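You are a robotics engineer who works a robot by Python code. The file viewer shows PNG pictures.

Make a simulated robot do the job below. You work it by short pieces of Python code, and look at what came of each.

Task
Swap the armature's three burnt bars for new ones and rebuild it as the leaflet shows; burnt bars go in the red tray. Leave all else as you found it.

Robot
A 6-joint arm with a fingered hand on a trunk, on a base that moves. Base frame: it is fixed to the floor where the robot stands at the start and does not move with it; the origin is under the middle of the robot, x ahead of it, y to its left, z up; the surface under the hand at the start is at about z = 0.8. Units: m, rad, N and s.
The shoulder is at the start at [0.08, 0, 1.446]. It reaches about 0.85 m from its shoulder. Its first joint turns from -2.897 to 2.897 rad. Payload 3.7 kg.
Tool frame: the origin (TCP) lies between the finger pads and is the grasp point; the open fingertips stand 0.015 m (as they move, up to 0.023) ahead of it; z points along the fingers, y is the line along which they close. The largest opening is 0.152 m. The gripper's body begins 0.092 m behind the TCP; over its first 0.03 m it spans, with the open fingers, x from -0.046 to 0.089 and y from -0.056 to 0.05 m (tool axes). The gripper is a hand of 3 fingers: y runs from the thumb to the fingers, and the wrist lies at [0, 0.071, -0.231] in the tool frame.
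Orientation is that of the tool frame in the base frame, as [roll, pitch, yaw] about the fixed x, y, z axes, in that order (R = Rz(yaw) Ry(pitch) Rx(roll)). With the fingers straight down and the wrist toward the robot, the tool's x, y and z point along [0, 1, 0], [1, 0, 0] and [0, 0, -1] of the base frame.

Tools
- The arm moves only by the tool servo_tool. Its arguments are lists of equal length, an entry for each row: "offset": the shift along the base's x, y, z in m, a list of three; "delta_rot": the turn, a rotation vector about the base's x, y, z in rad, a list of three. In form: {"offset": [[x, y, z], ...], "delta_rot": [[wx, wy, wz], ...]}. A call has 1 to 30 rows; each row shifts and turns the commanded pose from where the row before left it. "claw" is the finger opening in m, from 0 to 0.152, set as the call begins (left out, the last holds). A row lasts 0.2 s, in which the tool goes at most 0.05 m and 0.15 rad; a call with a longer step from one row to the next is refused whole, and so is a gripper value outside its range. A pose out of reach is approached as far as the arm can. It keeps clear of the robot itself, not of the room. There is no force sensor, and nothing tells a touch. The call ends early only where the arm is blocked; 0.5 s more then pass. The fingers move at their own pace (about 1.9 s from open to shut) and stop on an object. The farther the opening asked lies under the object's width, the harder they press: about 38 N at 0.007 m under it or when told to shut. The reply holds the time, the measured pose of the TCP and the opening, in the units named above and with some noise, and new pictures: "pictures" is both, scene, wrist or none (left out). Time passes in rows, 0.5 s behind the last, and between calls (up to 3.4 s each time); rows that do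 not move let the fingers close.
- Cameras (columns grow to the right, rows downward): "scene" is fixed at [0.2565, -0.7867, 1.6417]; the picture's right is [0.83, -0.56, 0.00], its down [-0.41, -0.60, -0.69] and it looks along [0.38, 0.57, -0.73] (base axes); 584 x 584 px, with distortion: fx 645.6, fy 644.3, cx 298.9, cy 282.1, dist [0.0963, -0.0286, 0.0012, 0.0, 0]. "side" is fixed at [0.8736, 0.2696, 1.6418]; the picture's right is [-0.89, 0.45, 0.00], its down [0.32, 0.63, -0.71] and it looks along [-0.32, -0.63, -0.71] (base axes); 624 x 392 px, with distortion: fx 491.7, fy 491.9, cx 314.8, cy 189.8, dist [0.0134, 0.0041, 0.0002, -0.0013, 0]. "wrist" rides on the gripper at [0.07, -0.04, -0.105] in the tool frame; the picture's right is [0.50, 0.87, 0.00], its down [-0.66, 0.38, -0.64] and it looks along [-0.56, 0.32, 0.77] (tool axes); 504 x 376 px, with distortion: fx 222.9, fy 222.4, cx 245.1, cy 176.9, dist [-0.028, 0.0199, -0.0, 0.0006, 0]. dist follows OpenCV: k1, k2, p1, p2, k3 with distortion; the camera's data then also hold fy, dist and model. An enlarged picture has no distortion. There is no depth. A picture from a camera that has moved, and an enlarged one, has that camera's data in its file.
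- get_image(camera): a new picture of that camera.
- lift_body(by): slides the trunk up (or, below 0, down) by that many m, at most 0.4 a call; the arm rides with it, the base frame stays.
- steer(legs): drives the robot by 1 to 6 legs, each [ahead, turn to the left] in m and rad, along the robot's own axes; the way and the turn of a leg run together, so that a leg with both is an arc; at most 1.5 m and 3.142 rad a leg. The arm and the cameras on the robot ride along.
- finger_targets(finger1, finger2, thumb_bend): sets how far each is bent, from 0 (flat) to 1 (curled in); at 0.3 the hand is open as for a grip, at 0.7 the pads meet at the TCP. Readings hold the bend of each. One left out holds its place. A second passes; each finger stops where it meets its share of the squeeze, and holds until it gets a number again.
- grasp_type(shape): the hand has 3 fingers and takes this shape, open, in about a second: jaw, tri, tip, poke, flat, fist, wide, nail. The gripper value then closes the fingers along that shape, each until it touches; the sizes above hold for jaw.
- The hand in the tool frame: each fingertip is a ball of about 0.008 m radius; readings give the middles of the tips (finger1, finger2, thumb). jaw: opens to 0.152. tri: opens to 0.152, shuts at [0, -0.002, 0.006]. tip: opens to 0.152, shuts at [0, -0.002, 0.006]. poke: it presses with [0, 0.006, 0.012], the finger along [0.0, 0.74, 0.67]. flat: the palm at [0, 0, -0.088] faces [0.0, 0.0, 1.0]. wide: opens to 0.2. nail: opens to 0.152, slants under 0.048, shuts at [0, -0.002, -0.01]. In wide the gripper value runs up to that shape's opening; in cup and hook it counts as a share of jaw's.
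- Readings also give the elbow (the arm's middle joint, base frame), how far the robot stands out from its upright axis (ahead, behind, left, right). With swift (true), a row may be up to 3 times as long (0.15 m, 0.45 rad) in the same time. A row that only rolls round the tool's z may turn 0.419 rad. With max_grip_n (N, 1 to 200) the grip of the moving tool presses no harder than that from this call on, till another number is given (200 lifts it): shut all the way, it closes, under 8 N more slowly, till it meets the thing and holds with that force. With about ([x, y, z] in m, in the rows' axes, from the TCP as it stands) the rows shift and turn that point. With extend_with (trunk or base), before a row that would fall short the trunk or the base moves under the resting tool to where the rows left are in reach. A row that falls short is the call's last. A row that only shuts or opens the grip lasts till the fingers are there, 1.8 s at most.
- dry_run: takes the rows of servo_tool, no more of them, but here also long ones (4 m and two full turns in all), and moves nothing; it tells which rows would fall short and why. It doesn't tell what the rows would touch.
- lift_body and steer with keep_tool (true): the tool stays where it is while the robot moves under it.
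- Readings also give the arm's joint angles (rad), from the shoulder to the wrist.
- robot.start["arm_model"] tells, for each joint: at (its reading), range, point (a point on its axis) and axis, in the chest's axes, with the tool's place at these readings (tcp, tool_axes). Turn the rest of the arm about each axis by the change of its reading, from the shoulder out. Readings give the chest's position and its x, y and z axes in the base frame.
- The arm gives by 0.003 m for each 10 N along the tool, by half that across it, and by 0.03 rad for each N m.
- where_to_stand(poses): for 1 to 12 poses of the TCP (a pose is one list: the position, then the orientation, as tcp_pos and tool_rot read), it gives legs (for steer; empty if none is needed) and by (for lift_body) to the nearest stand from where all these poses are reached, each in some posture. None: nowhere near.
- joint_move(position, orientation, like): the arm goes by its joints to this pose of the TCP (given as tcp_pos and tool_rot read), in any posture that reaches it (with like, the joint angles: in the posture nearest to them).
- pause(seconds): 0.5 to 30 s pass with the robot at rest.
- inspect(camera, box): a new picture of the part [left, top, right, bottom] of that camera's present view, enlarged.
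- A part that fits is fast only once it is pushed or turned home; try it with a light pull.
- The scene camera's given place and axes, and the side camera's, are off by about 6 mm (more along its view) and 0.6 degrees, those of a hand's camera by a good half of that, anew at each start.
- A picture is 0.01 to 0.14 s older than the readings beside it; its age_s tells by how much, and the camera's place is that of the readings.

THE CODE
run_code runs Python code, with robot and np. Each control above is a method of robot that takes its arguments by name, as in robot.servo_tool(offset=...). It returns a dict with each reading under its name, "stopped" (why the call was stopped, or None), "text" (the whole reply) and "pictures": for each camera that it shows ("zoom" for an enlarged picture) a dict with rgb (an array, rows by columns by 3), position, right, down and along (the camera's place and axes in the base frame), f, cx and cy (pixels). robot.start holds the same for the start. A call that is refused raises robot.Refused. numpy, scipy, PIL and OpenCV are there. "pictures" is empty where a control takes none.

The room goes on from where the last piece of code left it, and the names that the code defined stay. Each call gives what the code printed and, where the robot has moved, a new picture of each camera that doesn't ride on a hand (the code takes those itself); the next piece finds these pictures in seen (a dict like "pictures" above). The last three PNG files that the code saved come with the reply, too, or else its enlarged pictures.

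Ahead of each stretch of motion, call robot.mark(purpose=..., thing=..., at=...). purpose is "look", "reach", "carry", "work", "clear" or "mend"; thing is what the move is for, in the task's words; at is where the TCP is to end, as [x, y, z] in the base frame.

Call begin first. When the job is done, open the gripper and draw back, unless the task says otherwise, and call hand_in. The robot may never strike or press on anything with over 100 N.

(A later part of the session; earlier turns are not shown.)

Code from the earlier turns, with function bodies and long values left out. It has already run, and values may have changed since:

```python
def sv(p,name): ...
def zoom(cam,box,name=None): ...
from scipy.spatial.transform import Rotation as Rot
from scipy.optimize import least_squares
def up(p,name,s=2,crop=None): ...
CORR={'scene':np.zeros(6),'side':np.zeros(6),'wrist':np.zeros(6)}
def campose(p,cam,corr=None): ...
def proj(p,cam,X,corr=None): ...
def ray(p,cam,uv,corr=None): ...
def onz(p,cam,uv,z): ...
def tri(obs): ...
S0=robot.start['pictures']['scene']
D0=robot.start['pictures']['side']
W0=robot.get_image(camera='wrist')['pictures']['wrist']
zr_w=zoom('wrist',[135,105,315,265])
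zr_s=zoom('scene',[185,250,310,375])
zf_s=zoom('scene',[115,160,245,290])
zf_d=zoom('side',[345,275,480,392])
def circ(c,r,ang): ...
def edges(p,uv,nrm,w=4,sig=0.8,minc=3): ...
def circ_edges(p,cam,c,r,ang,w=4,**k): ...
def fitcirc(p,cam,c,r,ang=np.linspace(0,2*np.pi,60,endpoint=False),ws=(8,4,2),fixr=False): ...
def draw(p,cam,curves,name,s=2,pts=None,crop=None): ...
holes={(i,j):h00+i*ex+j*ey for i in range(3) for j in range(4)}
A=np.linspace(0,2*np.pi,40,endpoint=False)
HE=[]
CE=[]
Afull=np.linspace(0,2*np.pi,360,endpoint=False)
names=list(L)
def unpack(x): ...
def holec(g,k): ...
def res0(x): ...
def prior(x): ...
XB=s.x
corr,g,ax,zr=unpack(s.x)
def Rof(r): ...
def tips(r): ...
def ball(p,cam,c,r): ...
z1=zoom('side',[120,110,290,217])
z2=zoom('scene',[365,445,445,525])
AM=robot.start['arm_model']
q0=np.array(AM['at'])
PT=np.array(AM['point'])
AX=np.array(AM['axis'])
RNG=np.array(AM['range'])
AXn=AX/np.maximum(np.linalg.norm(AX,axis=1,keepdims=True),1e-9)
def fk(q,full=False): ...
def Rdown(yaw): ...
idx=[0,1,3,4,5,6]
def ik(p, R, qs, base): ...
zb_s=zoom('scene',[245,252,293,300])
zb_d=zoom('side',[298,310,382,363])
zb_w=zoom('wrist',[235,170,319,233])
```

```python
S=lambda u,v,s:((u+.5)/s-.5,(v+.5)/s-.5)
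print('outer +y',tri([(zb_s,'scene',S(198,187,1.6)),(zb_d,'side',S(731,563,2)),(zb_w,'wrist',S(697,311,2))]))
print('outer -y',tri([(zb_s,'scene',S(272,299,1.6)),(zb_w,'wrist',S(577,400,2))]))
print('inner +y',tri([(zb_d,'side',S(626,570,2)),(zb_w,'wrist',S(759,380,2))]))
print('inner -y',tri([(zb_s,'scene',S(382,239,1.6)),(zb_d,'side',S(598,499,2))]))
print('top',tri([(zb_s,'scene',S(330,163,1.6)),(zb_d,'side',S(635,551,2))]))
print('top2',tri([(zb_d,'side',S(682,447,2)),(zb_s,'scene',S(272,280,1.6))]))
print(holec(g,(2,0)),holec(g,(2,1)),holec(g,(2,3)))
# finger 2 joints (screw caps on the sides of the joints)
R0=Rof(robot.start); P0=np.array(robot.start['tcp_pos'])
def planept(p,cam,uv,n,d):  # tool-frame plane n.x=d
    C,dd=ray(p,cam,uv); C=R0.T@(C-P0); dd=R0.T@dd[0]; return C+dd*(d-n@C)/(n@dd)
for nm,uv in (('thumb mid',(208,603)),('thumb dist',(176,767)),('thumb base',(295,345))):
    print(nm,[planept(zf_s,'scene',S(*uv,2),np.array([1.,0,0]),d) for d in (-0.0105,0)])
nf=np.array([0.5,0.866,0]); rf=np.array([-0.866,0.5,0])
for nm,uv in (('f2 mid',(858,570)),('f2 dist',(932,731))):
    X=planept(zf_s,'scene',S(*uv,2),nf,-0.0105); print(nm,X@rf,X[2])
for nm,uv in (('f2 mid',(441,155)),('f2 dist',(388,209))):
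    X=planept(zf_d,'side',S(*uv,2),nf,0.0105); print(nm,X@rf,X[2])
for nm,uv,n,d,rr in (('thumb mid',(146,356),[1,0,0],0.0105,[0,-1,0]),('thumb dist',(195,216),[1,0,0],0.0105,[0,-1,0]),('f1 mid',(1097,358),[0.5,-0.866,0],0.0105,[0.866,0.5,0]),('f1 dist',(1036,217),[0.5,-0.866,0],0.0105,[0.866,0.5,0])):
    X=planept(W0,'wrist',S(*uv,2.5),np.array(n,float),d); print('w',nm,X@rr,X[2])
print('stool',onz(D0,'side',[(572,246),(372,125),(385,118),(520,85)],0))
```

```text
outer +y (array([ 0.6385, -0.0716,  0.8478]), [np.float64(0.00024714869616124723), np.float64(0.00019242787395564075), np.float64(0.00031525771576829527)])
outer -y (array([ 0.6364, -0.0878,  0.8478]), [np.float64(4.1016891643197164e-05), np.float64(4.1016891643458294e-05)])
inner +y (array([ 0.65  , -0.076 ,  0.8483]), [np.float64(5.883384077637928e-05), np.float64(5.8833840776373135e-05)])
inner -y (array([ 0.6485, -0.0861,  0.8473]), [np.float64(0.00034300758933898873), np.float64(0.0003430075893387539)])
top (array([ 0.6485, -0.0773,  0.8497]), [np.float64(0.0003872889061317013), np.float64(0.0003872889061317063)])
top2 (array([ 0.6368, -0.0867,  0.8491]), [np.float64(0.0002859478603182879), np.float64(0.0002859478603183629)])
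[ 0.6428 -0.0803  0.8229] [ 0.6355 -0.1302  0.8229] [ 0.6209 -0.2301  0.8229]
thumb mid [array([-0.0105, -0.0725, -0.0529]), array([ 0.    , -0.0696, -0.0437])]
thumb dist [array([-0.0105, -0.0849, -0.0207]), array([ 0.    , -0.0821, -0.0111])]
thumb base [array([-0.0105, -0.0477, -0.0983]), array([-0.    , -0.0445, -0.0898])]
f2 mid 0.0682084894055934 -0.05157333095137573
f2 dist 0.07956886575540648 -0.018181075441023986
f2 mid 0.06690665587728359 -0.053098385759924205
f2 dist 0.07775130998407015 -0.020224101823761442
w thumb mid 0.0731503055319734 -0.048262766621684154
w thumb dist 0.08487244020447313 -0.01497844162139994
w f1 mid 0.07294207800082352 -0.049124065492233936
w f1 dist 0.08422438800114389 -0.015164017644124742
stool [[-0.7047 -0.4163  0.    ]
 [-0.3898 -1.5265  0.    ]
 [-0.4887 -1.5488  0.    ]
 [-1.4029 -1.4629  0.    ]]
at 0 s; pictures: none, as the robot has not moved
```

```python
def margin(q): 
    m=np.minimum(q-RNG[:,0],RNG[:,1]-q); m[2]=9; return m.min(),m.argmin()
for r_ in (0.465,0.475,0.485,0.495,0.505):
    for h in (1.48,1.46,1.44,1.42,1.40):
        q=q0.copy(); worst=9; em=0; e0=None
        for d in range(0,171,10):
            q,e=ik([r_+0.08,0,1.000],Rdown(np.pi/2+np.radians(d)),q,[0,0,0,h]); worst=min(worst,q[5]-RNG[5,0]); em=max(em,e)
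            if e0 is None: e0=q[3]
            q[3]=max(abs(q[3]),0.2)
        print(r_,h,'j6 margin %.3f elbow at d0 %.2f err %.4f'%(worst,e0,em))
```

```text
0.465 1.48 j6 margin -0.223 elbow at d0 0.70 err 0.0000
0.465 1.46 j6 margin -0.315 elbow at d0 0.81 err 0.0000
0.465 1.44 j6 margin -0.395 elbow at d0 0.89 err 0.0000
0.465 1.42 j6 margin -0.467 elbow at d0 0.96 err 0.0000
0.465 1.4 j6 margin -0.534 elbow at d0 1.02 err 0.0000
0.475 1.48 j6 margin -0.141 elbow at d0 0.54 err 0.0000
0.475 1.46 j6 margin -0.252 elbow at d0 0.69 err 0.0000
0.475 1.44 j6 margin -0.341 elbow at d0 0.79 err 0.0000
0.475 1.42 j6 margin -0.418 elbow at d0 0.87 err 0.0000
0.475 1.4 j6 margin -0.488 elbow at d0 0.93 err 0.0000
0.485 1.48 j6 margin -0.045 elbow at d0 0.24 err 0.0016
0.485 1.46 j6 margin -0.164 elbow at d0 0.52 err 0.0000
0.485 1.44 j6 margin -0.273 elbow at d0 0.66 err 0.0000
0.485 1.42 j6 margin -0.360 elbow at d0 0.75 err 0.0000
0.485 1.4 j6 margin -0.436 elbow at d0 0.83 err 0.0000
0.495 1.48 j6 margin 0.039 elbow at d0 0.24 err 0.0088
0.495 1.46 j6 margin -0.009 elbow at d0 0.24 err 0.0027
0.495 1.44 j6 margin -0.179 elbow at d0 0.46 err 0.0000
0.495 1.42 j6 margin -0.284 elbow at d0 0.61 err 0.0000
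0.495 1.4 j6 margin -0.371 elbow at d0 0.71 err 0.0000
0.505 1.48 j6 margin 0.049 elbow at d0 0.24 err 0.0159
0.505 1.46 j6 margin 0.006 elbow at d0 0.24 err 0.0099
0.505 1.44 j6 margin -0.037 elbow at d0 0.24 err 0.0044
0.505 1.42 j6 margin -0.183 elbow at d0 0.35 err 0.0000
0.505 1.4 j6 margin -0.282 elbow at d0 0.54 err 0.0000
at 0 s; pictures: none, as the robot has not moved
```

```python
for r_ in (0.44,0.46,0.48,0.49,0.50,0.51,0.52,0.54):
    for h in (1.478,1.446):
        q=np.array([0.05,0.45,0,1.5,0.2,-1.3,2.9]); ok=[]
        for d in range(-178,1,2):
            q,e=ik([r_+0.08,0,0.998],Rdown(np.pi/2+np.radians(d)),q,[0,0,0,h])
            if e<1e-4 and margin(q)[0]>0.03 and q[3]>0.45: ok.append(d)
            q[3]=max(q[3],0.4)
        print(r_,h,ok[0],ok[-1],len(ok)*2)
```

```text
0.44 1.478 -170 -80 92
0.44 1.446 -170 -90 82
0.46 1.478 -170 -76 96
0.46 1.446 -170 -86 86
0.48 1.478 -170 -66 106
0.48 1.446 -170 -80 92
0.49 1.478 -170 -58 114
0.49 1.446 -170 -76 96
0.5 1.478 -170 -50 122
0.5 1.446 -170 -72 100
0.51 1.478 -170 -60 112
0.51 1.446 -170 -62 110
0.52 1.478 -172 -70 104
0.52 1.446 -170 -56 116
0.54 1.478 -172 -86 88
0.54 1.446 -170 -76 96
at 0 s; pictures: none, as the robot has not moved
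```

```python
from scipy.spatial.transform import Slerp
CMD={'p':np.array([0.538,-0.010,0.9228]),'R':Rdown(np.pi/2)}
LAST={'r':robot.start}; BASE=[0,0,0,1.4454]; LOG=[]
def show(r):
    LAST['r']=r; LOG.append((r,CMD['p'].copy(),CMD['R'].copy()))
    e=Rot.from_matrix(Rof(r)@CMD['R'].T).as_rotvec()
    print('t',r['clock'],'stop',r['stopped'],'tcp',np.array(r['tcp_pos']),'err mm',(1e3*(np.array(r['tcp_pos'])-CMD['p'])).round(1),'rot err',e.round(3),'open',r['opening'],'q',np.array(r['joint angles']).round(2),'chest',r['chest position'][2])
def rows(P,Rs):
    P=np.array([CMD['p']]+list(P)); Rs=[CMD['R']]+list(Rs)
    return np.diff(P,axis=0).tolist(),[Rot.from_matrix(b@a.T).as_rotvec().tolist() for a,b in zip(Rs[:-1],Rs[1:])]
def run(P,Rs,dry=False,**k):
    o,w=rows(P,Rs)
    if dry:
        r=robot.dry_run(offset=o,delta_rot=w); print(r['text']); return r
    r=robot.servo_tool(offset=o,delta_rot=w,**k)
    CMD['p']=np.array(P[-1],float); CMD['R']=np.array(Rs[-1]); show(r)
    if r['stopped']: print(r['text'])
    return r
def check(P,Rs,base=None,q=None,verbose=False):
    q=np.array(LAST['r']['joint angles']) if q is None else q; base=BASE if base is None else base; out=[]
    for p,R in zip(P,Rs):
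        q,e=ik(p,R,q,base); m,j=margin(q); out.append((m,j,e,q[3]))
        if verbose: print(np.array(p).round(3),q.round(2),round(m,2),round(e,4))
    out=np.array(out); i=out[:,0].argmin(); print('rows',len(P),'min margin %.3f joint %d row %d, max err %.4f, min elbow %.2f'%(out[i,0],out[i,1]+1,i,out[:,2].max(),out[:,3].min()),'end q',q.round(2)); return q
def bez(C,t):
    from math import comb
    C=np.array(C,float); n=len(C)-1
    return sum(comb(n,i)*np.outer(t**i*(1-t)**(n-i),C[i]) for i in range(n+1))
N=20; t=np.arange(1,N+1)/N; s_=0.5*t+0.5*(3*t**2-2*t**3)
P1=bez([CMD['p'],[0.538,-0.04,0.925],[0.53,-0.08,1.0],[0.515,-0.15,1.10],[0.51,-0.35,1.09]],s_)
R1=[Rdown(np.pi/2-np.radians(135)*x) for x in s_]
q=check(P1,R1,verbose=True)
for b in ([0,0,-0.7],[0,0,-1.489],[0.018,-0.22,-1.489],[0.036,-0.438,-1.489],[0.036,-0.438,-0.7],[0.036,-0.438,0.14]):
    q=check(P1[-1:],R1[-1:],b+[1.4454],q)
run(P1,R1,dry=True)
```

```text
[ 0.538 -0.013  0.923] [ 0.03  0.87  0.    0.44  0.02 -2.02  0.04] -0.01 0.0
[ 0.538 -0.018  0.925] [ 0.05  0.86  0.    0.48  0.07 -2.03  0.11] -0.03 0.0
[ 0.537 -0.023  0.928] [ 0.08  0.84  0.    0.53  0.12 -2.06  0.19] -0.06 0.0
[ 0.537 -0.03   0.934] [ 0.1   0.81  0.    0.61  0.19 -2.1   0.29] -0.09 0.0
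[ 0.536 -0.038  0.941] [ 0.13  0.78  0.    0.7   0.26 -2.14  0.41] -0.13 0.0
[ 0.535 -0.047  0.95 ] [ 0.17  0.75  0.    0.8   0.34 -2.17  0.54] -0.17 0.0
[ 0.533 -0.057  0.962] [ 0.2   0.73  0.    0.9   0.42 -2.2   0.69] -0.2 0.0
[ 0.532 -0.069  0.976] [ 0.25  0.7   0.    0.99  0.51 -2.22  0.84] -0.22 0.0
[ 0.53  -0.084  0.991] [ 0.29  0.69  0.    1.08  0.58 -2.24  1.  ] -0.23 0.0
[ 0.528 -0.1    1.007] [ 0.34  0.68  0.    1.17  0.66 -2.24  1.15] -0.23 0.0
[ 0.525 -0.119  1.023] [ 0.38  0.67  0.    1.23  0.71 -2.23  1.3 ] -0.22 0.0
[ 0.523 -0.14   1.039] [ 0.44  0.68  0.    1.29  0.76 -2.21  1.42] -0.2 0.0
[ 0.52  -0.163  1.053] [ 0.49  0.69  0.    1.32  0.79 -2.19  1.53] -0.18 0.0
[ 0.518 -0.189  1.065] [ 0.55  0.71  0.    1.33  0.8  -2.16  1.62] -0.15 0.0
[ 0.516 -0.216  1.075] [ 0.6   0.73  0.    1.32  0.8  -2.12  1.69] -0.11 0.0
[ 0.514 -0.245  1.083] [ 0.65  0.76  0.    1.29  0.8  -2.07  1.74] -0.07 0.0
[ 0.513 -0.274  1.088] [ 0.7   0.8   0.    1.23  0.78 -2.02  1.77] -0.01 0.0
[ 0.512 -0.302  1.09 ] [ 0.74  0.84  0.    1.16  0.76 -1.96  1.78] 0.04 0.0
[ 0.511 -0.328  1.091] [ 0.78  0.88  0.    1.08  0.75 -1.9   1.78] 0.1 0.0
[ 0.51 -0.35  1.09] [ 0.81  0.92  0.    0.99  0.73 -1.84  1.77] 0.16 0.0
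rows 20 min margin -0.229 joint 6 row 9, max err 0.0000, min elbow 0.44 end q [ 0.81  0.92  0.    0.99  0.73 -1.84  1.77]
rows 1 min margin 0.152 joint 6 row 0, max err 0.0000, min elbow 1.16 end q [ 0.02  0.84  0.    1.16  0.73 -1.86  1.9 ]
rows 1 min margin 0.298 joint 6 row 0, max err 0.0000, min elbow 0.95 end q [-0.87  0.94  0.    0.95  0.69 -1.71  1.91]
rows 1 min margin 0.218 joint 6 row 0, max err 0.0000, min elbow 1.65 end q [-1.26  0.6   0.    1.65  0.59 -1.79  2.4 ]
rows 1 min margin 0.241 joint 7 row 0, max err 0.0000, min elbow 1.72 end q [-1.76  0.57  0.    1.72  0.32 -1.65  2.76]
rows 1 min margin 0.221 joint 7 row 0, max err 0.0000, min elbow 1.98 end q [-0.94  0.43  0.    1.98  0.35 -1.78  2.78]
rows 1 min margin 0.143 joint 6 row 0, max err 0.0000, min elbow 2.10 end q [ 0.06  0.36  0.    2.1   0.45 -1.86  2.7 ]
would fall short: row 3, 5, 6, 7, 8, 9, 10, 11, 12, 13, 14, 15, 18, 19, 20 (row 3: joint 5 at its end (1 is at the shoulder); short by 0.004 m and 0.052 rad; another posture of the arm reaches the last pose; with extend_with the robot looks for a place from which the rows are in reach)
fingertips at the last pose, as now bent (base frame): [[0.532, -0.431, 1.084], [0.429, -0.328, 1.084], [0.57, -0.291, 1.084]]
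at 0 s; pictures: scene, side
```

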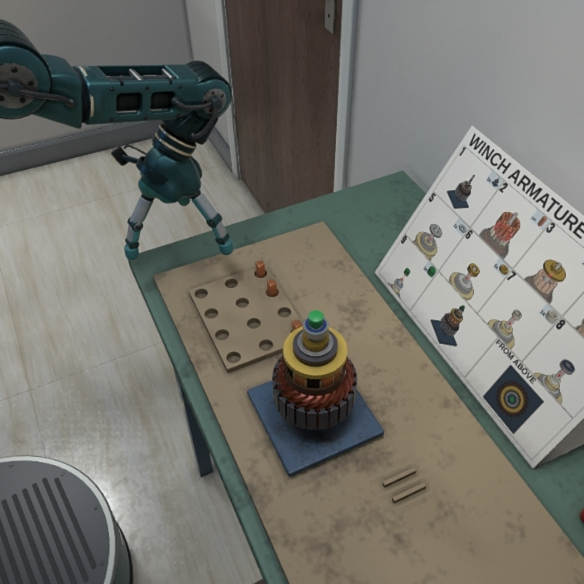

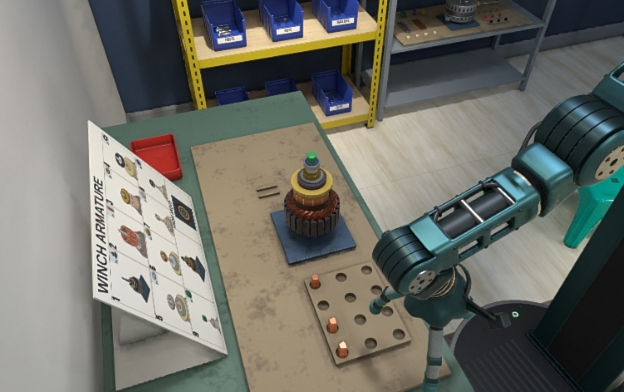

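```python
def fkw(q,base=None):
    base=BASE if base is None else base
    Rb=Rot.from_euler('z',base[2]).as_matrix(); p,R=fk(q); return Rb@p+[base[0],base[1],base[3]],Rb@R
qe,e=ik([0.51,-0.35,1.09],Rdown(np.radians(-45)),[0.81,0.92,0,0.99,0.73,-1.84,1.77],BASE)
N=19; t=np.arange(1,N+1)/N; s_=0.6*t+0.4*(3*t**2-2*t**3)
Q=[]
for x in s_:
    w=np.full(7,x); w[0]=x**1.7; w[5]=x**0.7; Q.append(q0+(qe-q0)*w)
P1,R1=zip(*[fkw(q) for q in Q])
o,w=rows(P1,R1)
for p,R,a,b in zip(P1,R1,o,w): print(p.round(3),R[:,2].round(2),np.linalg.norm(a).round(3),np.linalg.norm(b).round(3))
run(P1,R1,dry=True);
```

```text
[ 0.549 -0.011  0.926] [ 0.04 -0.02 -1.  ] 0.011 0.07
[ 0.559 -0.014  0.93 ] [ 0.07 -0.03 -1.  ] 0.012 0.081
[ 0.57  -0.02   0.936] [ 0.1  -0.06 -0.99] 0.013 0.095
[ 0.58  -0.029  0.943] [ 0.12 -0.08 -0.99] 0.015 0.107
[ 0.589 -0.04   0.951] [ 0.14 -0.11 -0.98] 0.017 0.119
[ 0.597 -0.055  0.96 ] [ 0.15 -0.13 -0.98] 0.019 0.129
[ 0.604 -0.073  0.969] [ 0.15 -0.16 -0.98] 0.021 0.138
[ 0.608 -0.094  0.979] [ 0.15 -0.18 -0.97] 0.023 0.146
[ 0.61  -0.117  0.99 ] [ 0.13 -0.2  -0.97] 0.026 0.152
[ 0.609 -0.142  1.001] [ 0.12 -0.2  -0.97] 0.027 0.156
[ 0.605 -0.168  1.012] [ 0.09 -0.2  -0.97] 0.029 0.158
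[ 0.598 -0.195  1.023] [ 0.07 -0.2  -0.98] 0.03 0.158
[ 0.589 -0.222  1.033] [ 0.04 -0.18 -0.98] 0.03 0.155
[ 0.578 -0.248  1.044] [ 0.02 -0.16 -0.99] 0.03 0.151
[ 0.565 -0.273  1.055] [ 0.01 -0.13 -0.99] 0.03 0.143
[ 0.551 -0.296  1.065] [-0.   -0.09 -1.  ] 0.029 0.134
[ 0.537 -0.317  1.074] [-0.01 -0.06 -1.  ] 0.027 0.123
[ 0.523 -0.335  1.083] [-0.   -0.03 -1.  ] 0.024 0.109
[ 0.51 -0.35  1.09] [-0. -0. -1.] 0.021 0.093
every row is in reach
fingertips at the last pose, as now bent (base frame): [[0.532, -0.431, 1.084], [0.429, -0.328, 1.084], [0.57, -0.291, 1.084]]
at 0 s; pictures: scene, side
```

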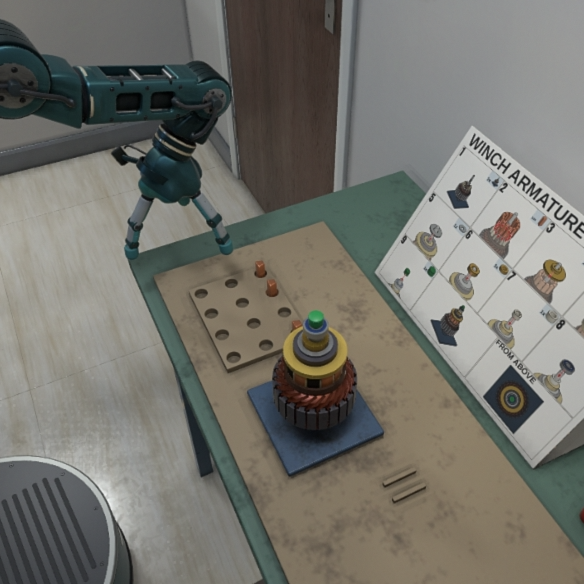

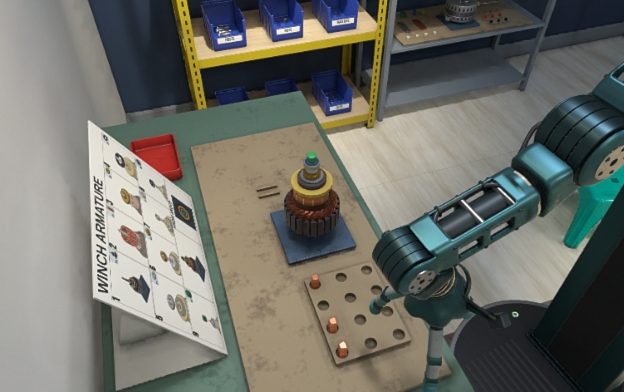

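```python
N=21; t=np.arange(1,N+1)/N; s_=0.6*t+0.4*(3*t**2-2*t**3)
Q=[]
for x in s_:
    w=np.full(7,x); w[0]=x**1.8; w[5]=x**0.7; Q.append(q0+(qe-q0)*w)
P1,R1=map(list,zip(*[fkw(q) for q in Q])); P1[-1]=np.array([0.51,-0.35,1.09]); R1[-1]=Rdown(np.radians(-45))
robot.mark(purpose='reach',thing='green cap',at=[0.51,-0.35,1.09])
r=run(P1,R1,claw=0.04)
print(r['fingertips'],r['bend'])
W1=robot.get_image(camera='wrist')['pictures']['wrist']; up(W1,'a.png',2)
```

```text
t 4.8 stop None tcp [ 0.5094 -0.348   1.0892] err mm [-0.6  2.  -0.8] rot err [ 0.     0.003 -0.002] open 0.039 q [ 0.81  0.92  0.    1.    0.73 -1.85  1.78] chest 1.4454
[[0.0243, 0.0143, 0.0061], [-0.0244, 0.0139, 0.006], [0.0003, -0.0283, 0.0057]] [0.6, 0.6, 0.6]
at 5 s; pictures: scene, side, a.png
```

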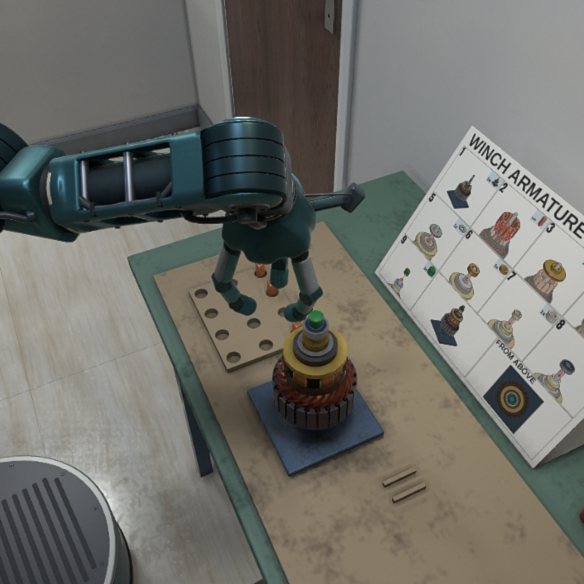

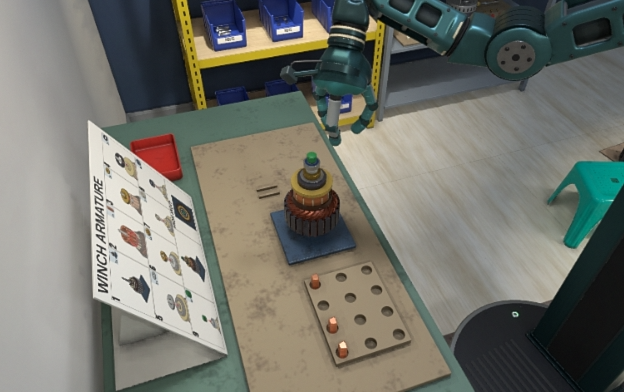

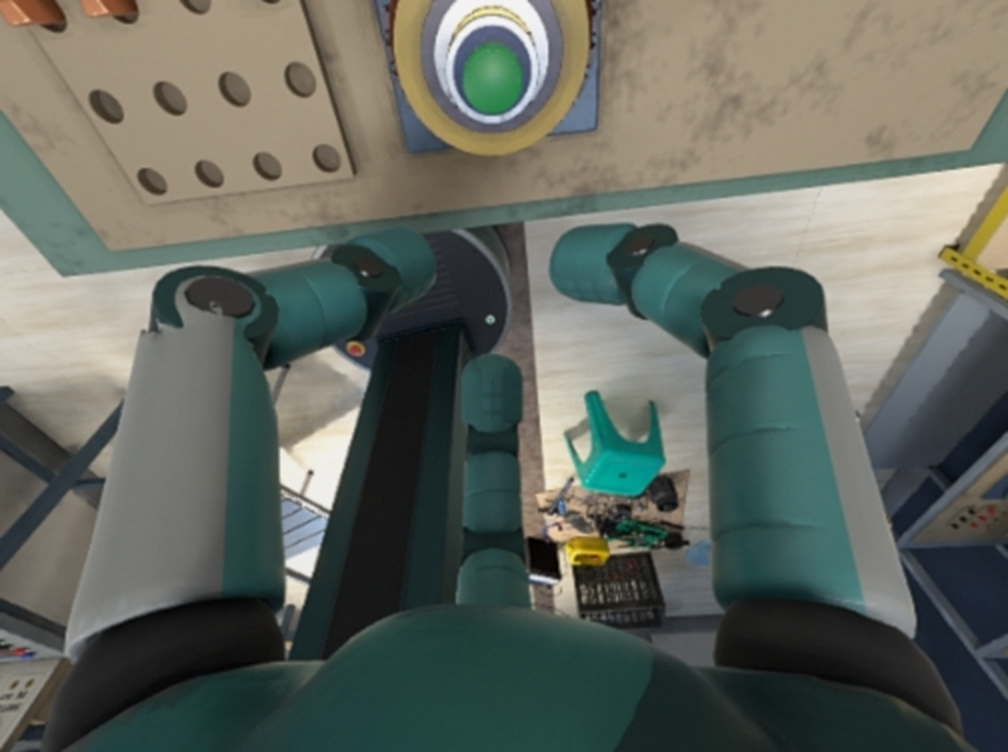

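```python
r1=robot.get_image(camera='wrist'); print(r1['tcp_pos'],r1['tool_rot'])
h_s=zoom('scene',[205,228,330,353]); h_d=zoom('side',[280,62,420,150])
rr=[robot.get_image(camera='wrist') for i in range(8)]
print(np.array([x['tcp_pos']+x['tool_rot'] for x in rr])); print(np.array([x['pictures']['wrist']['position'] for x in rr])); print([x['clock'] for x in rr])
T=np.mean([tips(x) for x in rr],0)
draw(h_s,'scene',[ball(h_s,'scene',c,0.008) for c in T],'a.png',2,pts=T)
draw(h_d,'side',[ball(h_d,'side',c,0.008) for c in T],'b.png',2,pts=T)
hw=zoom('wrist',[150,90,350,240])
draw(hw,'wrist',[ball(hw,'wrist',c,0.008) for c in T],'c.png',2,pts=T)
```

```text
Traceback (most recent call last):
  File "code22", line 2, in <module>
    r1=robot.get_image(camera='wrist'); print(r1['tcp_pos'],r1['tool_rot'])
                                              ~~^^^^^^^^^^^
KeyError: 'tcp_pos'
at 5 s; pictures: none, as the robot has not moved
```

```python
print(r1.keys(), r1['text'])
h_s=zoom('scene',[205,228,330,353]); h_d=zoom('side',[280,62,420,150])
rr=[robot.get_image(camera='wrist')['pictures']['wrist'] for i in range(5)]
print(np.array([np.r_[x['position'],x['along'],x['right']] for x in rr]))
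# tool pose from the wrist camera's reported pose
CT=np.array([0.07,-0.04,-0.105])
def cR(p):
    R=np.stack([p['right'],p['down'],p['along']],1); u,s,vt=np.linalg.svd(R); return u@vt
print(Rof(robot.start).T@cR(W0), Rof(robot.start).T@(W0['position']-robot.start['tcp_pos']))
print(Rof(r).T@cR(W1), Rof(r).T@(W1['position']-r['tcp_pos']))
print(robot.start['text'])
T=tips(r)
draw(h_s,'scene',[ball(h_s,'scene',c,0.008) for c in T],'a.png',2,pts=T)
draw(h_d,'side',[ball(h_d,'side',c,0.008) for c in T],'b.png',2,pts=T)
hw=zoom('wrist',[150,90,350,240])
draw(hw,'wrist',[ball(hw,'wrist',c,0.008) for c in T],'c.png',2,pts=T)
```

```text
dict_keys(['stopped', 'text', 'taken', 'pictures']) taken
[[ 0.5871 -0.3703  1.1956 -0.6223  0.1676 -0.7646 -0.2604 -0.9656  0.0003]
 [ 0.5871 -0.3703  1.1956 -0.6223  0.1676 -0.7646 -0.2604 -0.9656  0.0003]
 [ 0.5871 -0.3703  1.1956 -0.6223  0.1676 -0.7646 -0.2604 -0.9656  0.0003]
 [ 0.5871 -0.3703  1.1956 -0.6223  0.1676 -0.7646 -0.2604 -0.9656  0.0003]
 [ 0.5871 -0.3703  1.1956 -0.6223  0.1676 -0.7646 -0.2604 -0.9656  0.0003]]
[[ 0.4987 -0.6641 -0.5571]
 [ 0.8668  0.3811  0.3216]
 [-0.0012 -0.6433  0.7657]] [ 0.071  -0.0412 -0.1066]
[[ 0.5    -0.6636 -0.5565]
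 [ 0.866   0.3831  0.3212]
 [ 0.0001 -0.6426  0.7662]] [ 0.0704 -0.0391 -0.1066]
clock: 0.0
tcp_pos: [0.5391, -0.0104, 0.9229]
tool_rot: [-3.141, 0.0, 1.572]
opening: 0.1521
shape: jaw
bend: [0.3, 0.3, 0.3]
fingertips: [[0.0733, 0.0418, 0.0053], [-0.0732, 0.0424, 0.0059], [0.0001, -0.0837, 0.0064]]
joint angles: [0.019, 0.876, 0.0, 0.435, -0.014, -2.011, -0.021]
elbow: [0.3637, -0.0059, 1.254]
trunk travel left (down, up): [-0.806, 0.034]
robot x, y, heading: [-0.0015, -0.0007, 0.004]
stands out: [0.66, 0.268, 0.304, 0.304]
chest position: [-0.0002, -0.0003, 1.4454]
chest axes: [[1.0, 0.0, 0.0], [0.0, 1.0, 0.0], [0.0, 0.0, 1.0]]
at 5 s; pictures: a.png, b.png, c.png
```

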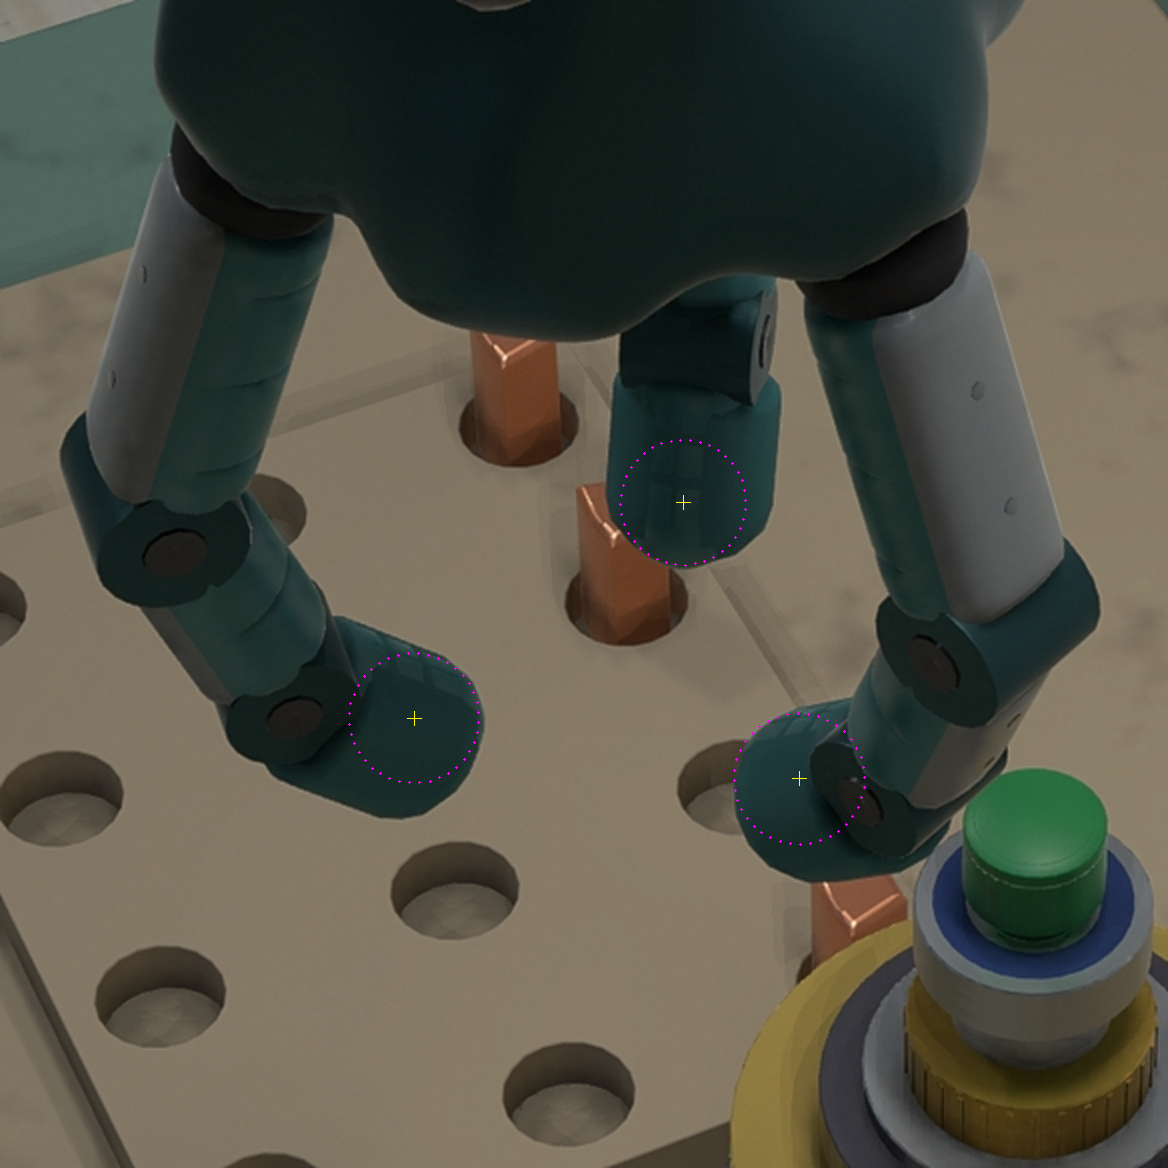

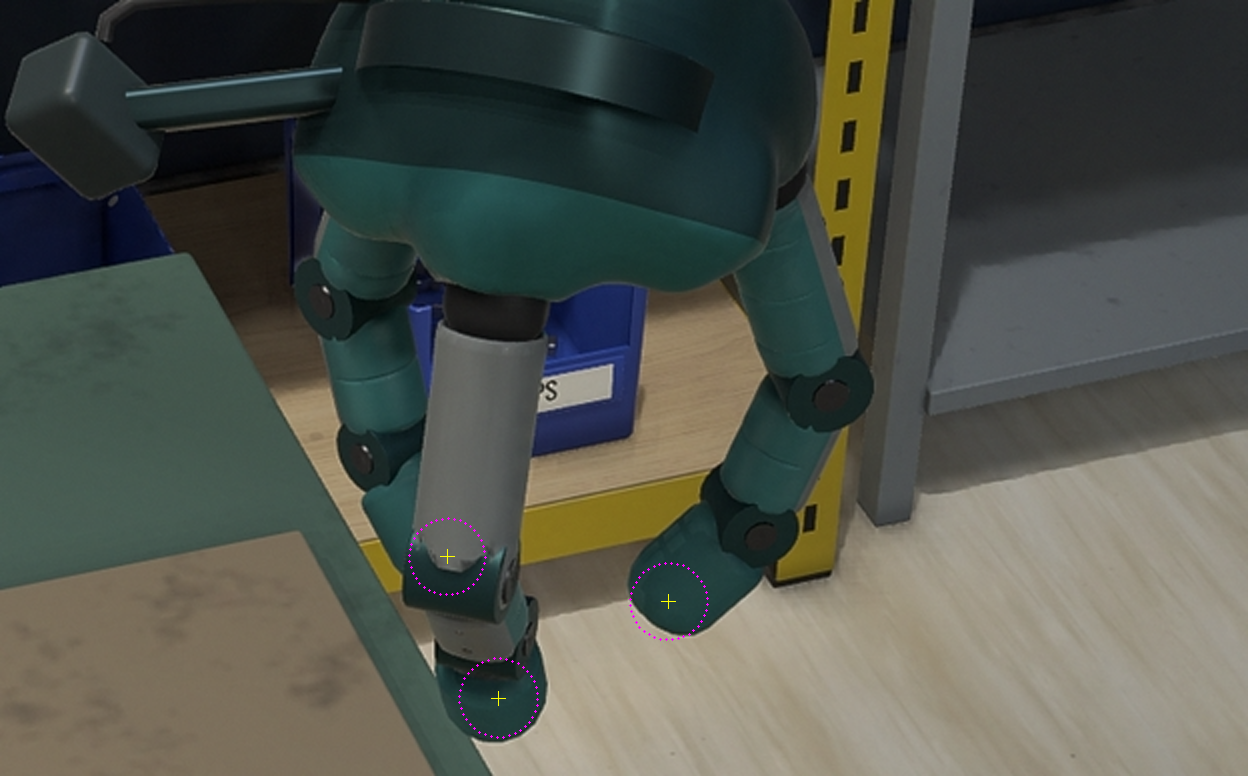

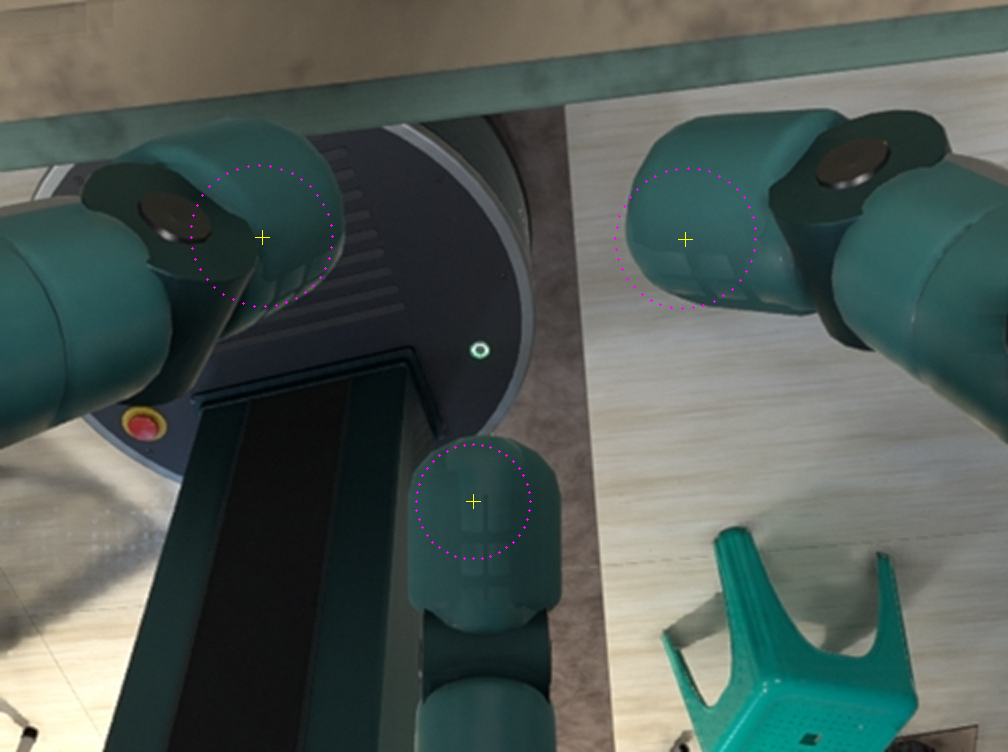

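```python
w1a=zoom('wrist',[30,0,190,115]); w1b=zoom('wrist',[185,0,310,90])
draw(w1a,'wrist',[circ(holec(g,k),g[6],A) for k in holes],'a.png',2)
ZR=dict(zip(names,zr))
draw(w1b,'wrist',[circ([*ax,ZR[k][0]],ZR[k][1],Afull[::4]) for k in ('brg_t','wsh_t','rng_t','yel_t')],'b.png',2)
```

```text
at 5 s; pictures: a.png, b.png
```

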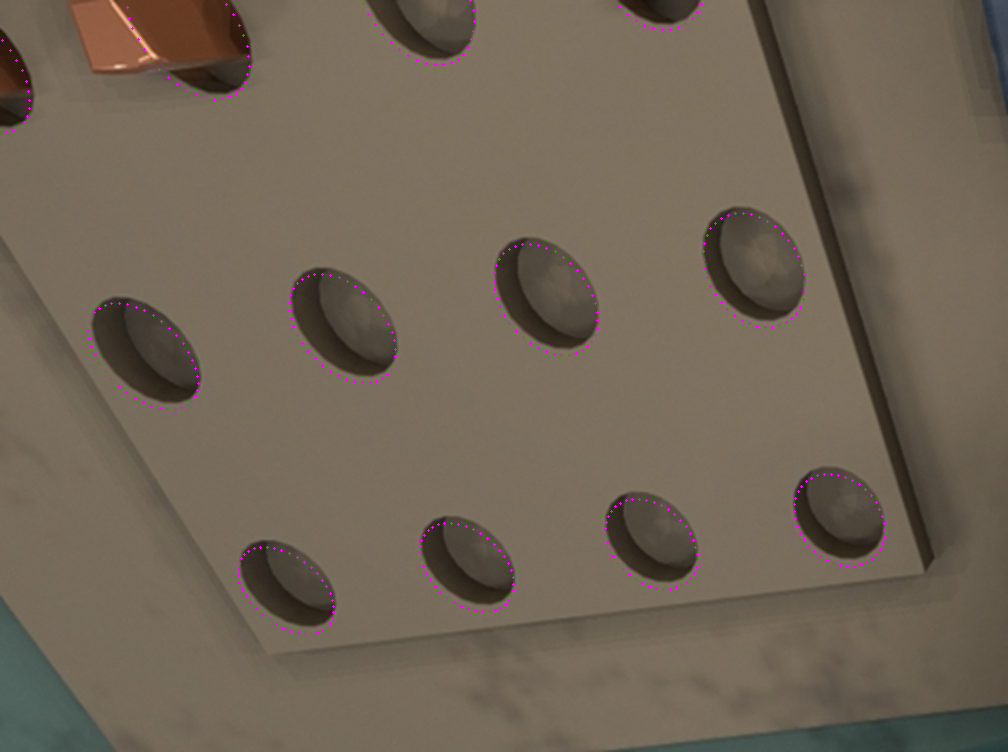

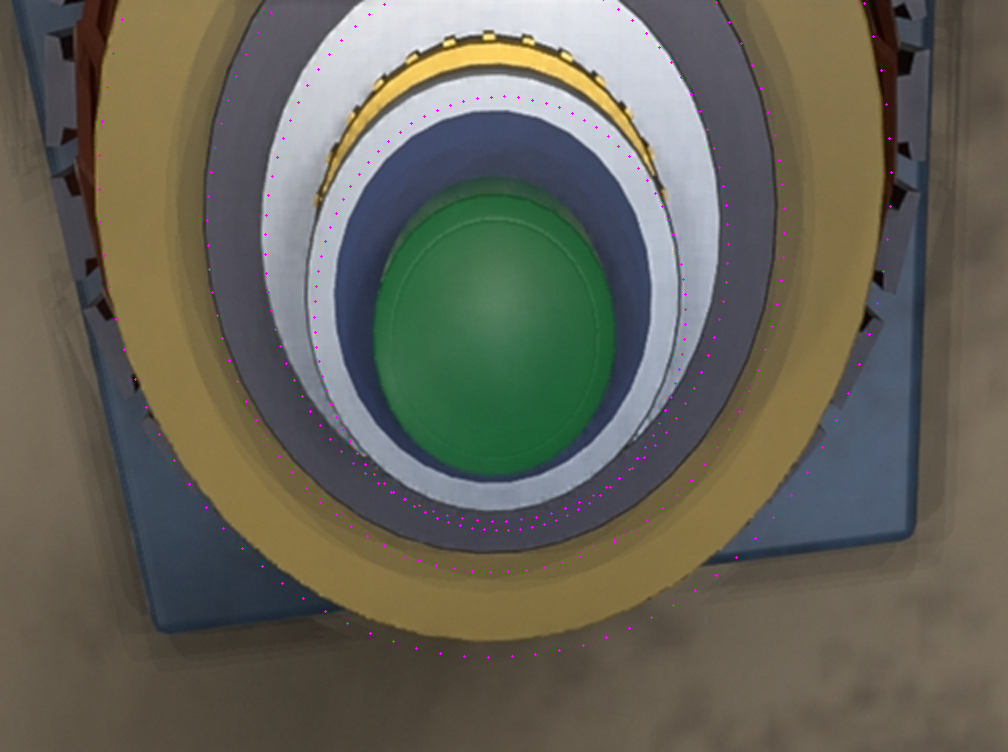

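```python
RCT=np.array([[0.5,0.8660254,0],[-0.66341,0.38302,-0.64279],[-0.55667,0.32139,0.76604]]).T   # camera axes in the tool frame
CT=np.array([0.07,-0.0404,-0.105])
def toolpose(pw):
    R=cR(pw)@RCT.T; return np.array(pw['position'])-R@CT,R
SN={0:(W0,robot.start),1:(W1,r)}
zr_w['sn']=0; w1a['sn']=1; w1b['sn']=1
for k in [(0,0),(0,1),(0,2),(0,3),(1,0),(1,1),(1,2),(1,3)]:
    c,rr_,m,n=fitcirc(w1a,'wrist',holec(g,k),0.0113,ws=(5,3,1.5)); print(k,(c-holec(g,k))*1e3,rr_,m,n)
    HE.append((w1a,'wrist',k)+circ_edges(w1a,'wrist',c,rr_,np.linspace(0,2*np.pi,48,endpoint=False),1.5))
for k,ang in (('brg_t',Afull[::6]),('rng_t',np.radians(165+np.linspace(-110,110,50))),('yel_t',np.radians(165+np.linspace(-100,100,50))),('wsh_t',np.radians(165+np.r_[np.linspace(-130,-65,20),np.linspace(65,130,20)]))):
    c,rr_,m,n=fitcirc(w1b,'wrist',[ax[0]+0.0019,ax[1]+0.0002,ZR[k][0]],ZR[k][1],ang,ws=(4,2,1.5)); print(k,c,rr_,m,n)
    CE.append((w1b,'wrist',k)+circ_edges(w1b,'wrist',c,rr_,ang,1.5))
FD={'f1':np.radians(30),'f2':np.radians(150),'th':np.radians(270)}
# (snapshot,pic,cam,finger,joint,side(+1 = towards larger angle),u,v,scale)
HP=[(0,zf_s,'scene','th',0,-1,208,603,2),(0,zf_s,'scene','th',1,-1,176,767,2),(0,zf_s,'scene','f2',0,1,858,570,2),(0,zf_s,'scene','f2',1,1,932,731,2),
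(0,zf_d,'side','f2',0,-1,441,155,2),(0,zf_d,'side','f2',1,-1,388,209,2),
(0,W0,'wrist','th',0,1,146,356,2.5),(0,W0,'wrist','th',1,1,195,216,2.5),(0,W0,'wrist','f1',0,-1,1097,358,2.5),(0,W0,'wrist','f1',1,-1,1036,217,2.5),
(1,h_s,'scene','f2',0,-1,175,552,2),(1,h_s,'scene','f2',1,-1,295,717,2),(1,h_s,'scene','f1',0,1,932,663,2),(1,h_s,'scene','f1',1,1,860,800,2),(1,h_s,'scene','th',1,1,767,341,2),
(1,h_d,'side','f2',0,1,832,397,2),(1,h_d,'side','f2',1,1,762,537,2),(1,h_d,'side','f1',0,-1,321,301,2),(1,h_d,'side','f1',1,-1,361,458,2),
(1,hw,'wrist','th',1,1,176,217,2),(1,hw,'wrist','f1',1,-1,853,163,2),(1,W1,'wrist','th',0,1,219,296,2),(1,W1,'wrist','f1',0,-1,758,300,2)]
def fpt(f,r_,z,w):
    a=FD[f]; return np.array([r_*np.cos(a)-w*np.sin(a),r_*np.sin(a)+w*np.cos(a),z])
NB=len(XB)
def bundle(x0):
    ns=len(SN)
    def parts(x): return x[NB:NB+6*ns].reshape(ns,6),x[NB+6*ns:NB+6*ns+2],x[NB+6*ns+2:].reshape(-1,2,2)
    def res(x):
        corr,g,ax,zr=unpack(x); dv,hw_,jz=parts(x); out=[]; TP={}
        for k,(pw,rd) in SN.items():
            P,R=toolpose(pw); TP[k]=(P,R,P+dv[k,:3],Rot.from_rotvec(dv[k,3:]).as_matrix()@R)
        def pr(p,cam,X,sn=None):
            if cam=='wrist':
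                P,R,P2,R2=TP[p['sn'] if sn is None else sn]; X=(np.atleast_2d(X)-P2)@R2@R.T+P
            return proj(p,cam,X,corr)
        for p,cam,k,e,n,a in HE: out.append(((pr(p,cam,circ(holec(g,k),g[6],a))-e)*n).sum(1)/0.6)
        for p,cam,k,e,n,a in CE:
            z,r=zr[names.index(k)]; out.append(((pr(p,cam,circ([*ax,z],r,a))-e)*n).sum(1)/1.2)
        hp=[]
        for sn,p,cam,f,j,sd,u,v,s in HP:
            X=TP[sn][2]+TP[sn][3]@fpt(f,*jz[sn,j],sd*hw_[j]); hp.append((pr(p,cam,X,sn)[0]-S(u,v,s))/1.0)
        r=np.concatenate(out+hp); r=r/np.sqrt(np.sqrt(1+r*r))
        pri=[prior(x),(dv/[.0006,.0006,.0006,.0008,.0008,.0008]).ravel()]
        for k,(pw,rd) in SN.items(): pri.append((TP[k][2]-rd['tcp_pos'])/0.0008)
        res.hp=np.array(hp); return np.concatenate([r]+pri)
    s=least_squares(res,x0,x_scale=1e-3); res(s.x); cov=np.linalg.pinv(s.jac.T@s.jac)
    corr,g,ax,zr=unpack(s.x); print(corr,g,ax,sep='\n'); print({k:v.round(4) for k,v in zip(names,zr)}); print(*parts(s.x),sep='\n'); print(res.hp.round(1).T); print('sd',np.sqrt(np.diag(cov))[[18,19,20,25,26,27]])
    return s.x
XB2=bundle(np.r_[XB,np.zeros(12),0.0105,0.0105,0.07,-0.05,0.083,-0.017,0.06,-0.044,0.046,-0.012])
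```

```text
(0, 0) [ 1.4247 -1.85    0.    ] 0.011194303996691817 0.05385461332584989 60
(0, 1) [ 1.5095 -1.4781  0.    ] 0.011205833396957923 0.05347542950617575 60
(0, 2) [ 1.5928 -1.1324  0.    ] 0.011214991921469245 0.06671215219058768 60
(0, 3) [ 1.6924 -0.769   0.    ] 0.011220874821177198 0.054936554649861705 60
(1, 0) [ 0.9445 -1.7548  0.    ] 0.01118811879864762 0.06046414847690413 60
(1, 1) [ 1.0461 -1.408   0.    ] 0.011219061994148837 0.0618421385399437 60
(1, 2) [ 1.1323 -1.0642  0.    ] 0.01121325807879003 0.06381637336083884 60
(1, 3) [ 1.217  -0.7036  0.    ] 0.011217237346990712 0.07020997348079355 60
brg_t [ 0.5621 -0.3639  1.0186] 0.015643126308711855 0.11368718538844574 60
rng_t [ 0.5622 -0.3639  0.9805] 0.028908186206600905 0.19712730805058165 46
yel_t [ 0.5622 -0.3638  0.9691] 0.04133201487276141 0.21514847710001123 50
wsh_t [ 0.5621 -0.3639  0.9841] 0.02267809569608917 0.09235001860634523 40
{'scene': array([-0.0028, -0.0008,  0.0101,  0.002 , -0.0032,  0.0016]), 'side': array([-0.0022,  0.0033,  0.0029,  0.0054,  0.0048,  0.0018]), 'wrist': array([-0.0015,  0.0032,  0.001 , -0.0061,  0.0041,  0.0018])}
[ 0.5334 -0.0655  0.8247 -0.1458  0.055   0.05    0.0112]
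[ 0.5605 -0.3626]
{'cap_b': array([1.0233, 0.0096]), 'brg_t': array([1.0187, 0.0157]), 'brg_b': array([1.0094, 0.016 ]), 'slv_b': array([0.997 , 0.0109]), 'nut_t': array([0.9953, 0.0168]), 'nut_b': array([0.9851, 0.0169]), 'wsh_t': array([0.9843, 0.0228]), 'wsh_b': array([0.9811, 0.023 ]), 'rng_t': array([0.9809, 0.0289]), 'rng_b': array([0.9702, 0.0289]), 'yel_t': array([0.9695, 0.0413]), 'yel_b': array([0.962 , 0.0415])}
[[ 0.     -0.0004 -0.001  -0.0001 -0.0005  0.0003]
 [ 0.0004  0.0004 -0.      0.      0.     -0.0003]]
[0.0099 0.0087]
[[[ 0.0699 -0.0506]
  [ 0.0815 -0.0167]]

 [[ 0.0564 -0.0438]
  [ 0.0444 -0.0101]]]
[[ -0.7   0.9   0.    3.1  -1.7  -2.3   0.6   2.2   0.2   0.8  -0.1   0.    0.   -0.1   5.2   0.1  -0.9  -1.1   0.2 -24.   -0.4   8.    0.5]
 [ -0.7   0.6   0.2  -0.2   1.1  -0.2   1.1   1.3  -0.3   0.7  -0.1  -0.6  -0.3   0.1  -3.9   0.3   0.6   0.5   1.4 -26.3   0.4   1.9  -0.5]]
sd [0.0004 0.0004 0.0021 0.0004 0.0005 0.002 ]
at 5 s; pictures: none, as the robot has not moved
```

```python
HP=[h for h in HP if not(h[3]=='th' and h[0]==1)]
XB2=bundle(XB2)
corr,g,ax,zr=unpack(XB2); CORR.update({k:v.copy() for k,v in corr.items()}); ZR=dict(zip(names,zr))
robot.mark(purpose='reach',thing='green cap',at=[0.51,-0.35,1.09])
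r=robot.steer(legs=[[0,-1.489],[0.44,0],[0,1.625]],keep_tool=True); show(r); print(r['text'])
```

```text
{'scene': array([-0.0027, -0.0008,  0.0099,  0.0019, -0.0032,  0.0016]), 'side': array([-0.0022,  0.0033,  0.0028,  0.0053,  0.0048,  0.0018]), 'wrist': array([-0.0014,  0.0031,  0.0011, -0.0062,  0.0042,  0.0018])}
[ 0.5334 -0.0655  0.8246 -0.1457  0.055   0.05    0.0112]
[ 0.5605 -0.3627]
{'cap_b': array([1.0232, 0.0096]), 'brg_t': array([1.0186, 0.0157]), 'brg_b': array([1.0094, 0.016 ]), 'slv_b': array([0.9969, 0.0109]), 'nut_t': array([0.9952, 0.0168]), 'nut_b': array([0.985, 0.017]), 'wsh_t': array([0.9843, 0.0228]), 'wsh_b': array([0.9811, 0.023 ]), 'rng_t': array([0.9808, 0.0289]), 'rng_b': array([0.9702, 0.0289]), 'yel_t': array([0.9695, 0.0413]), 'yel_b': array([0.9619, 0.0415])}
[[-0.0001 -0.0004 -0.001  -0.0001 -0.0004  0.0003]
 [ 0.0005  0.0004 -0.      0.0001 -0.     -0.0004]]
[0.0098 0.009 ]
[[[ 0.0699 -0.0505]
  [ 0.0815 -0.017 ]]

 [[ 0.0564 -0.0437]
  [ 0.0446 -0.0105]]]
[[-1.   1.2 -0.   2.1 -1.5 -2.3  0.3  1.8  0.   0.9  0.  -0.3  0.1 -0.6 -0.  -0.2 -0.9 -0.6  0.1  0.2]
 [-0.6  0.4  0.3 -0.2  1.  -0.1  1.2  0.9 -0.1  0.3 -0.3 -0.8 -0.5 -0.1  0.4  0.3  0.7  0.7 -0.3 -0.3]]
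sd [0.0004 0.0004 0.0021 0.0004 0.0005 0.002 ]
t 39.0 stop None tcp [ 0.5134 -0.366   1.0898] err mm [  3.4 -16.   -0.2] rot err [-0.002  0.002 -0.032] open 0.039 q [ 0.04  0.37  0.    2.08  0.45 -1.86  2.7 ] chest 1.4452
clock: 39.0
tcp_pos: [0.5134, -0.366, 1.0898]
tool_rot: [3.139, 0.0, -0.817]
opening: 0.039
shape: jaw
bend: [0.6, 0.6, 0.6]
fingertips: [[0.0243, 0.0143, 0.0061], [-0.0244, 0.0139, 0.006], [0.0003, -0.0283, 0.0057]]
joint angles: [0.04, 0.374, 0.0, 2.08, 0.452, -1.859, 2.695]
elbow: [0.2673, -0.4222, 1.1416]
trunk travel left (down, up): [-0.806, 0.034]
robot x, y, heading: [0.0314, -0.4367, 0.082]
stands out: [0.589, 0.268, 0.304, 0.304]
chest position: [0.0306, -0.4359, 1.4452]
chest axes: [[0.9965, 0.0832, 0.0], [-0.0832, 0.9965, 0.0], [0.0, 0.0, 1.0]]
at 39 s; pictures: scene, side
```

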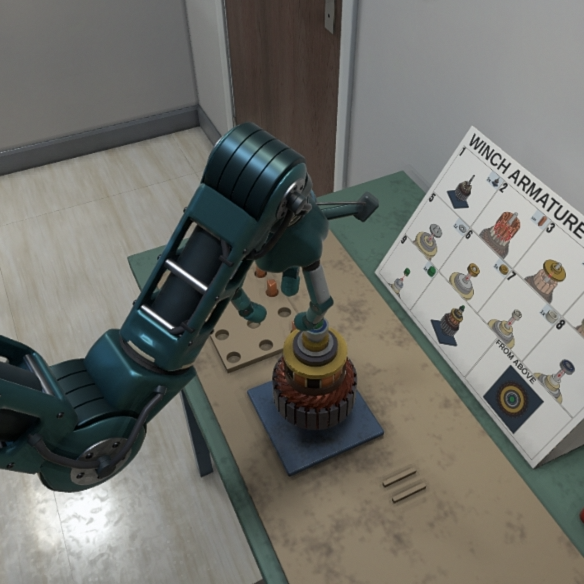

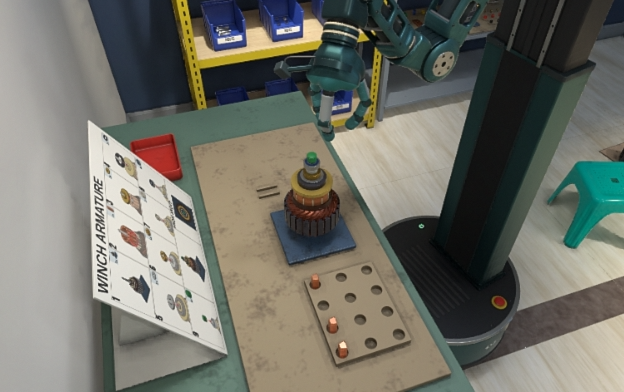

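```python
BASE[:]=[0.0306,-0.4359,np.arctan2(0.0832,0.9965),1.4452]
W2=robot.get_image(camera='wrist')['pictures']['wrist']; print(toolpose(W2)[0],Rot.from_matrix(toolpose(W2)[1]).as_euler('xyz'))
print(fkw(np.array(r['joint angles']))[0],Rot.from_matrix(fkw(np.array(r['joint angles']))[1]).as_euler('xyz'))
w2a=zoom('wrist',[20,0,180,115]); w2b=zoom('wrist',[160,0,285,90])
draw(w2a,'wrist',[circ(holec(g,k),g[6],A) for k in holes],'a.png',2)
draw(w2b,'wrist',[circ([*ax,ZR[k][0]],ZR[k][1],Afull[::4]) for k in ('brg_t','wsh_t','rng_t','yel_t')],'b.png',2)
```

```text
[ 0.512  -0.3651  1.0896] [ 3.1401  0.0006 -0.818 ]
[ 0.5117 -0.3659  1.0897] [ 3.1401  0.0001 -0.8166]
at 39 s; pictures: a.png, b.png
```

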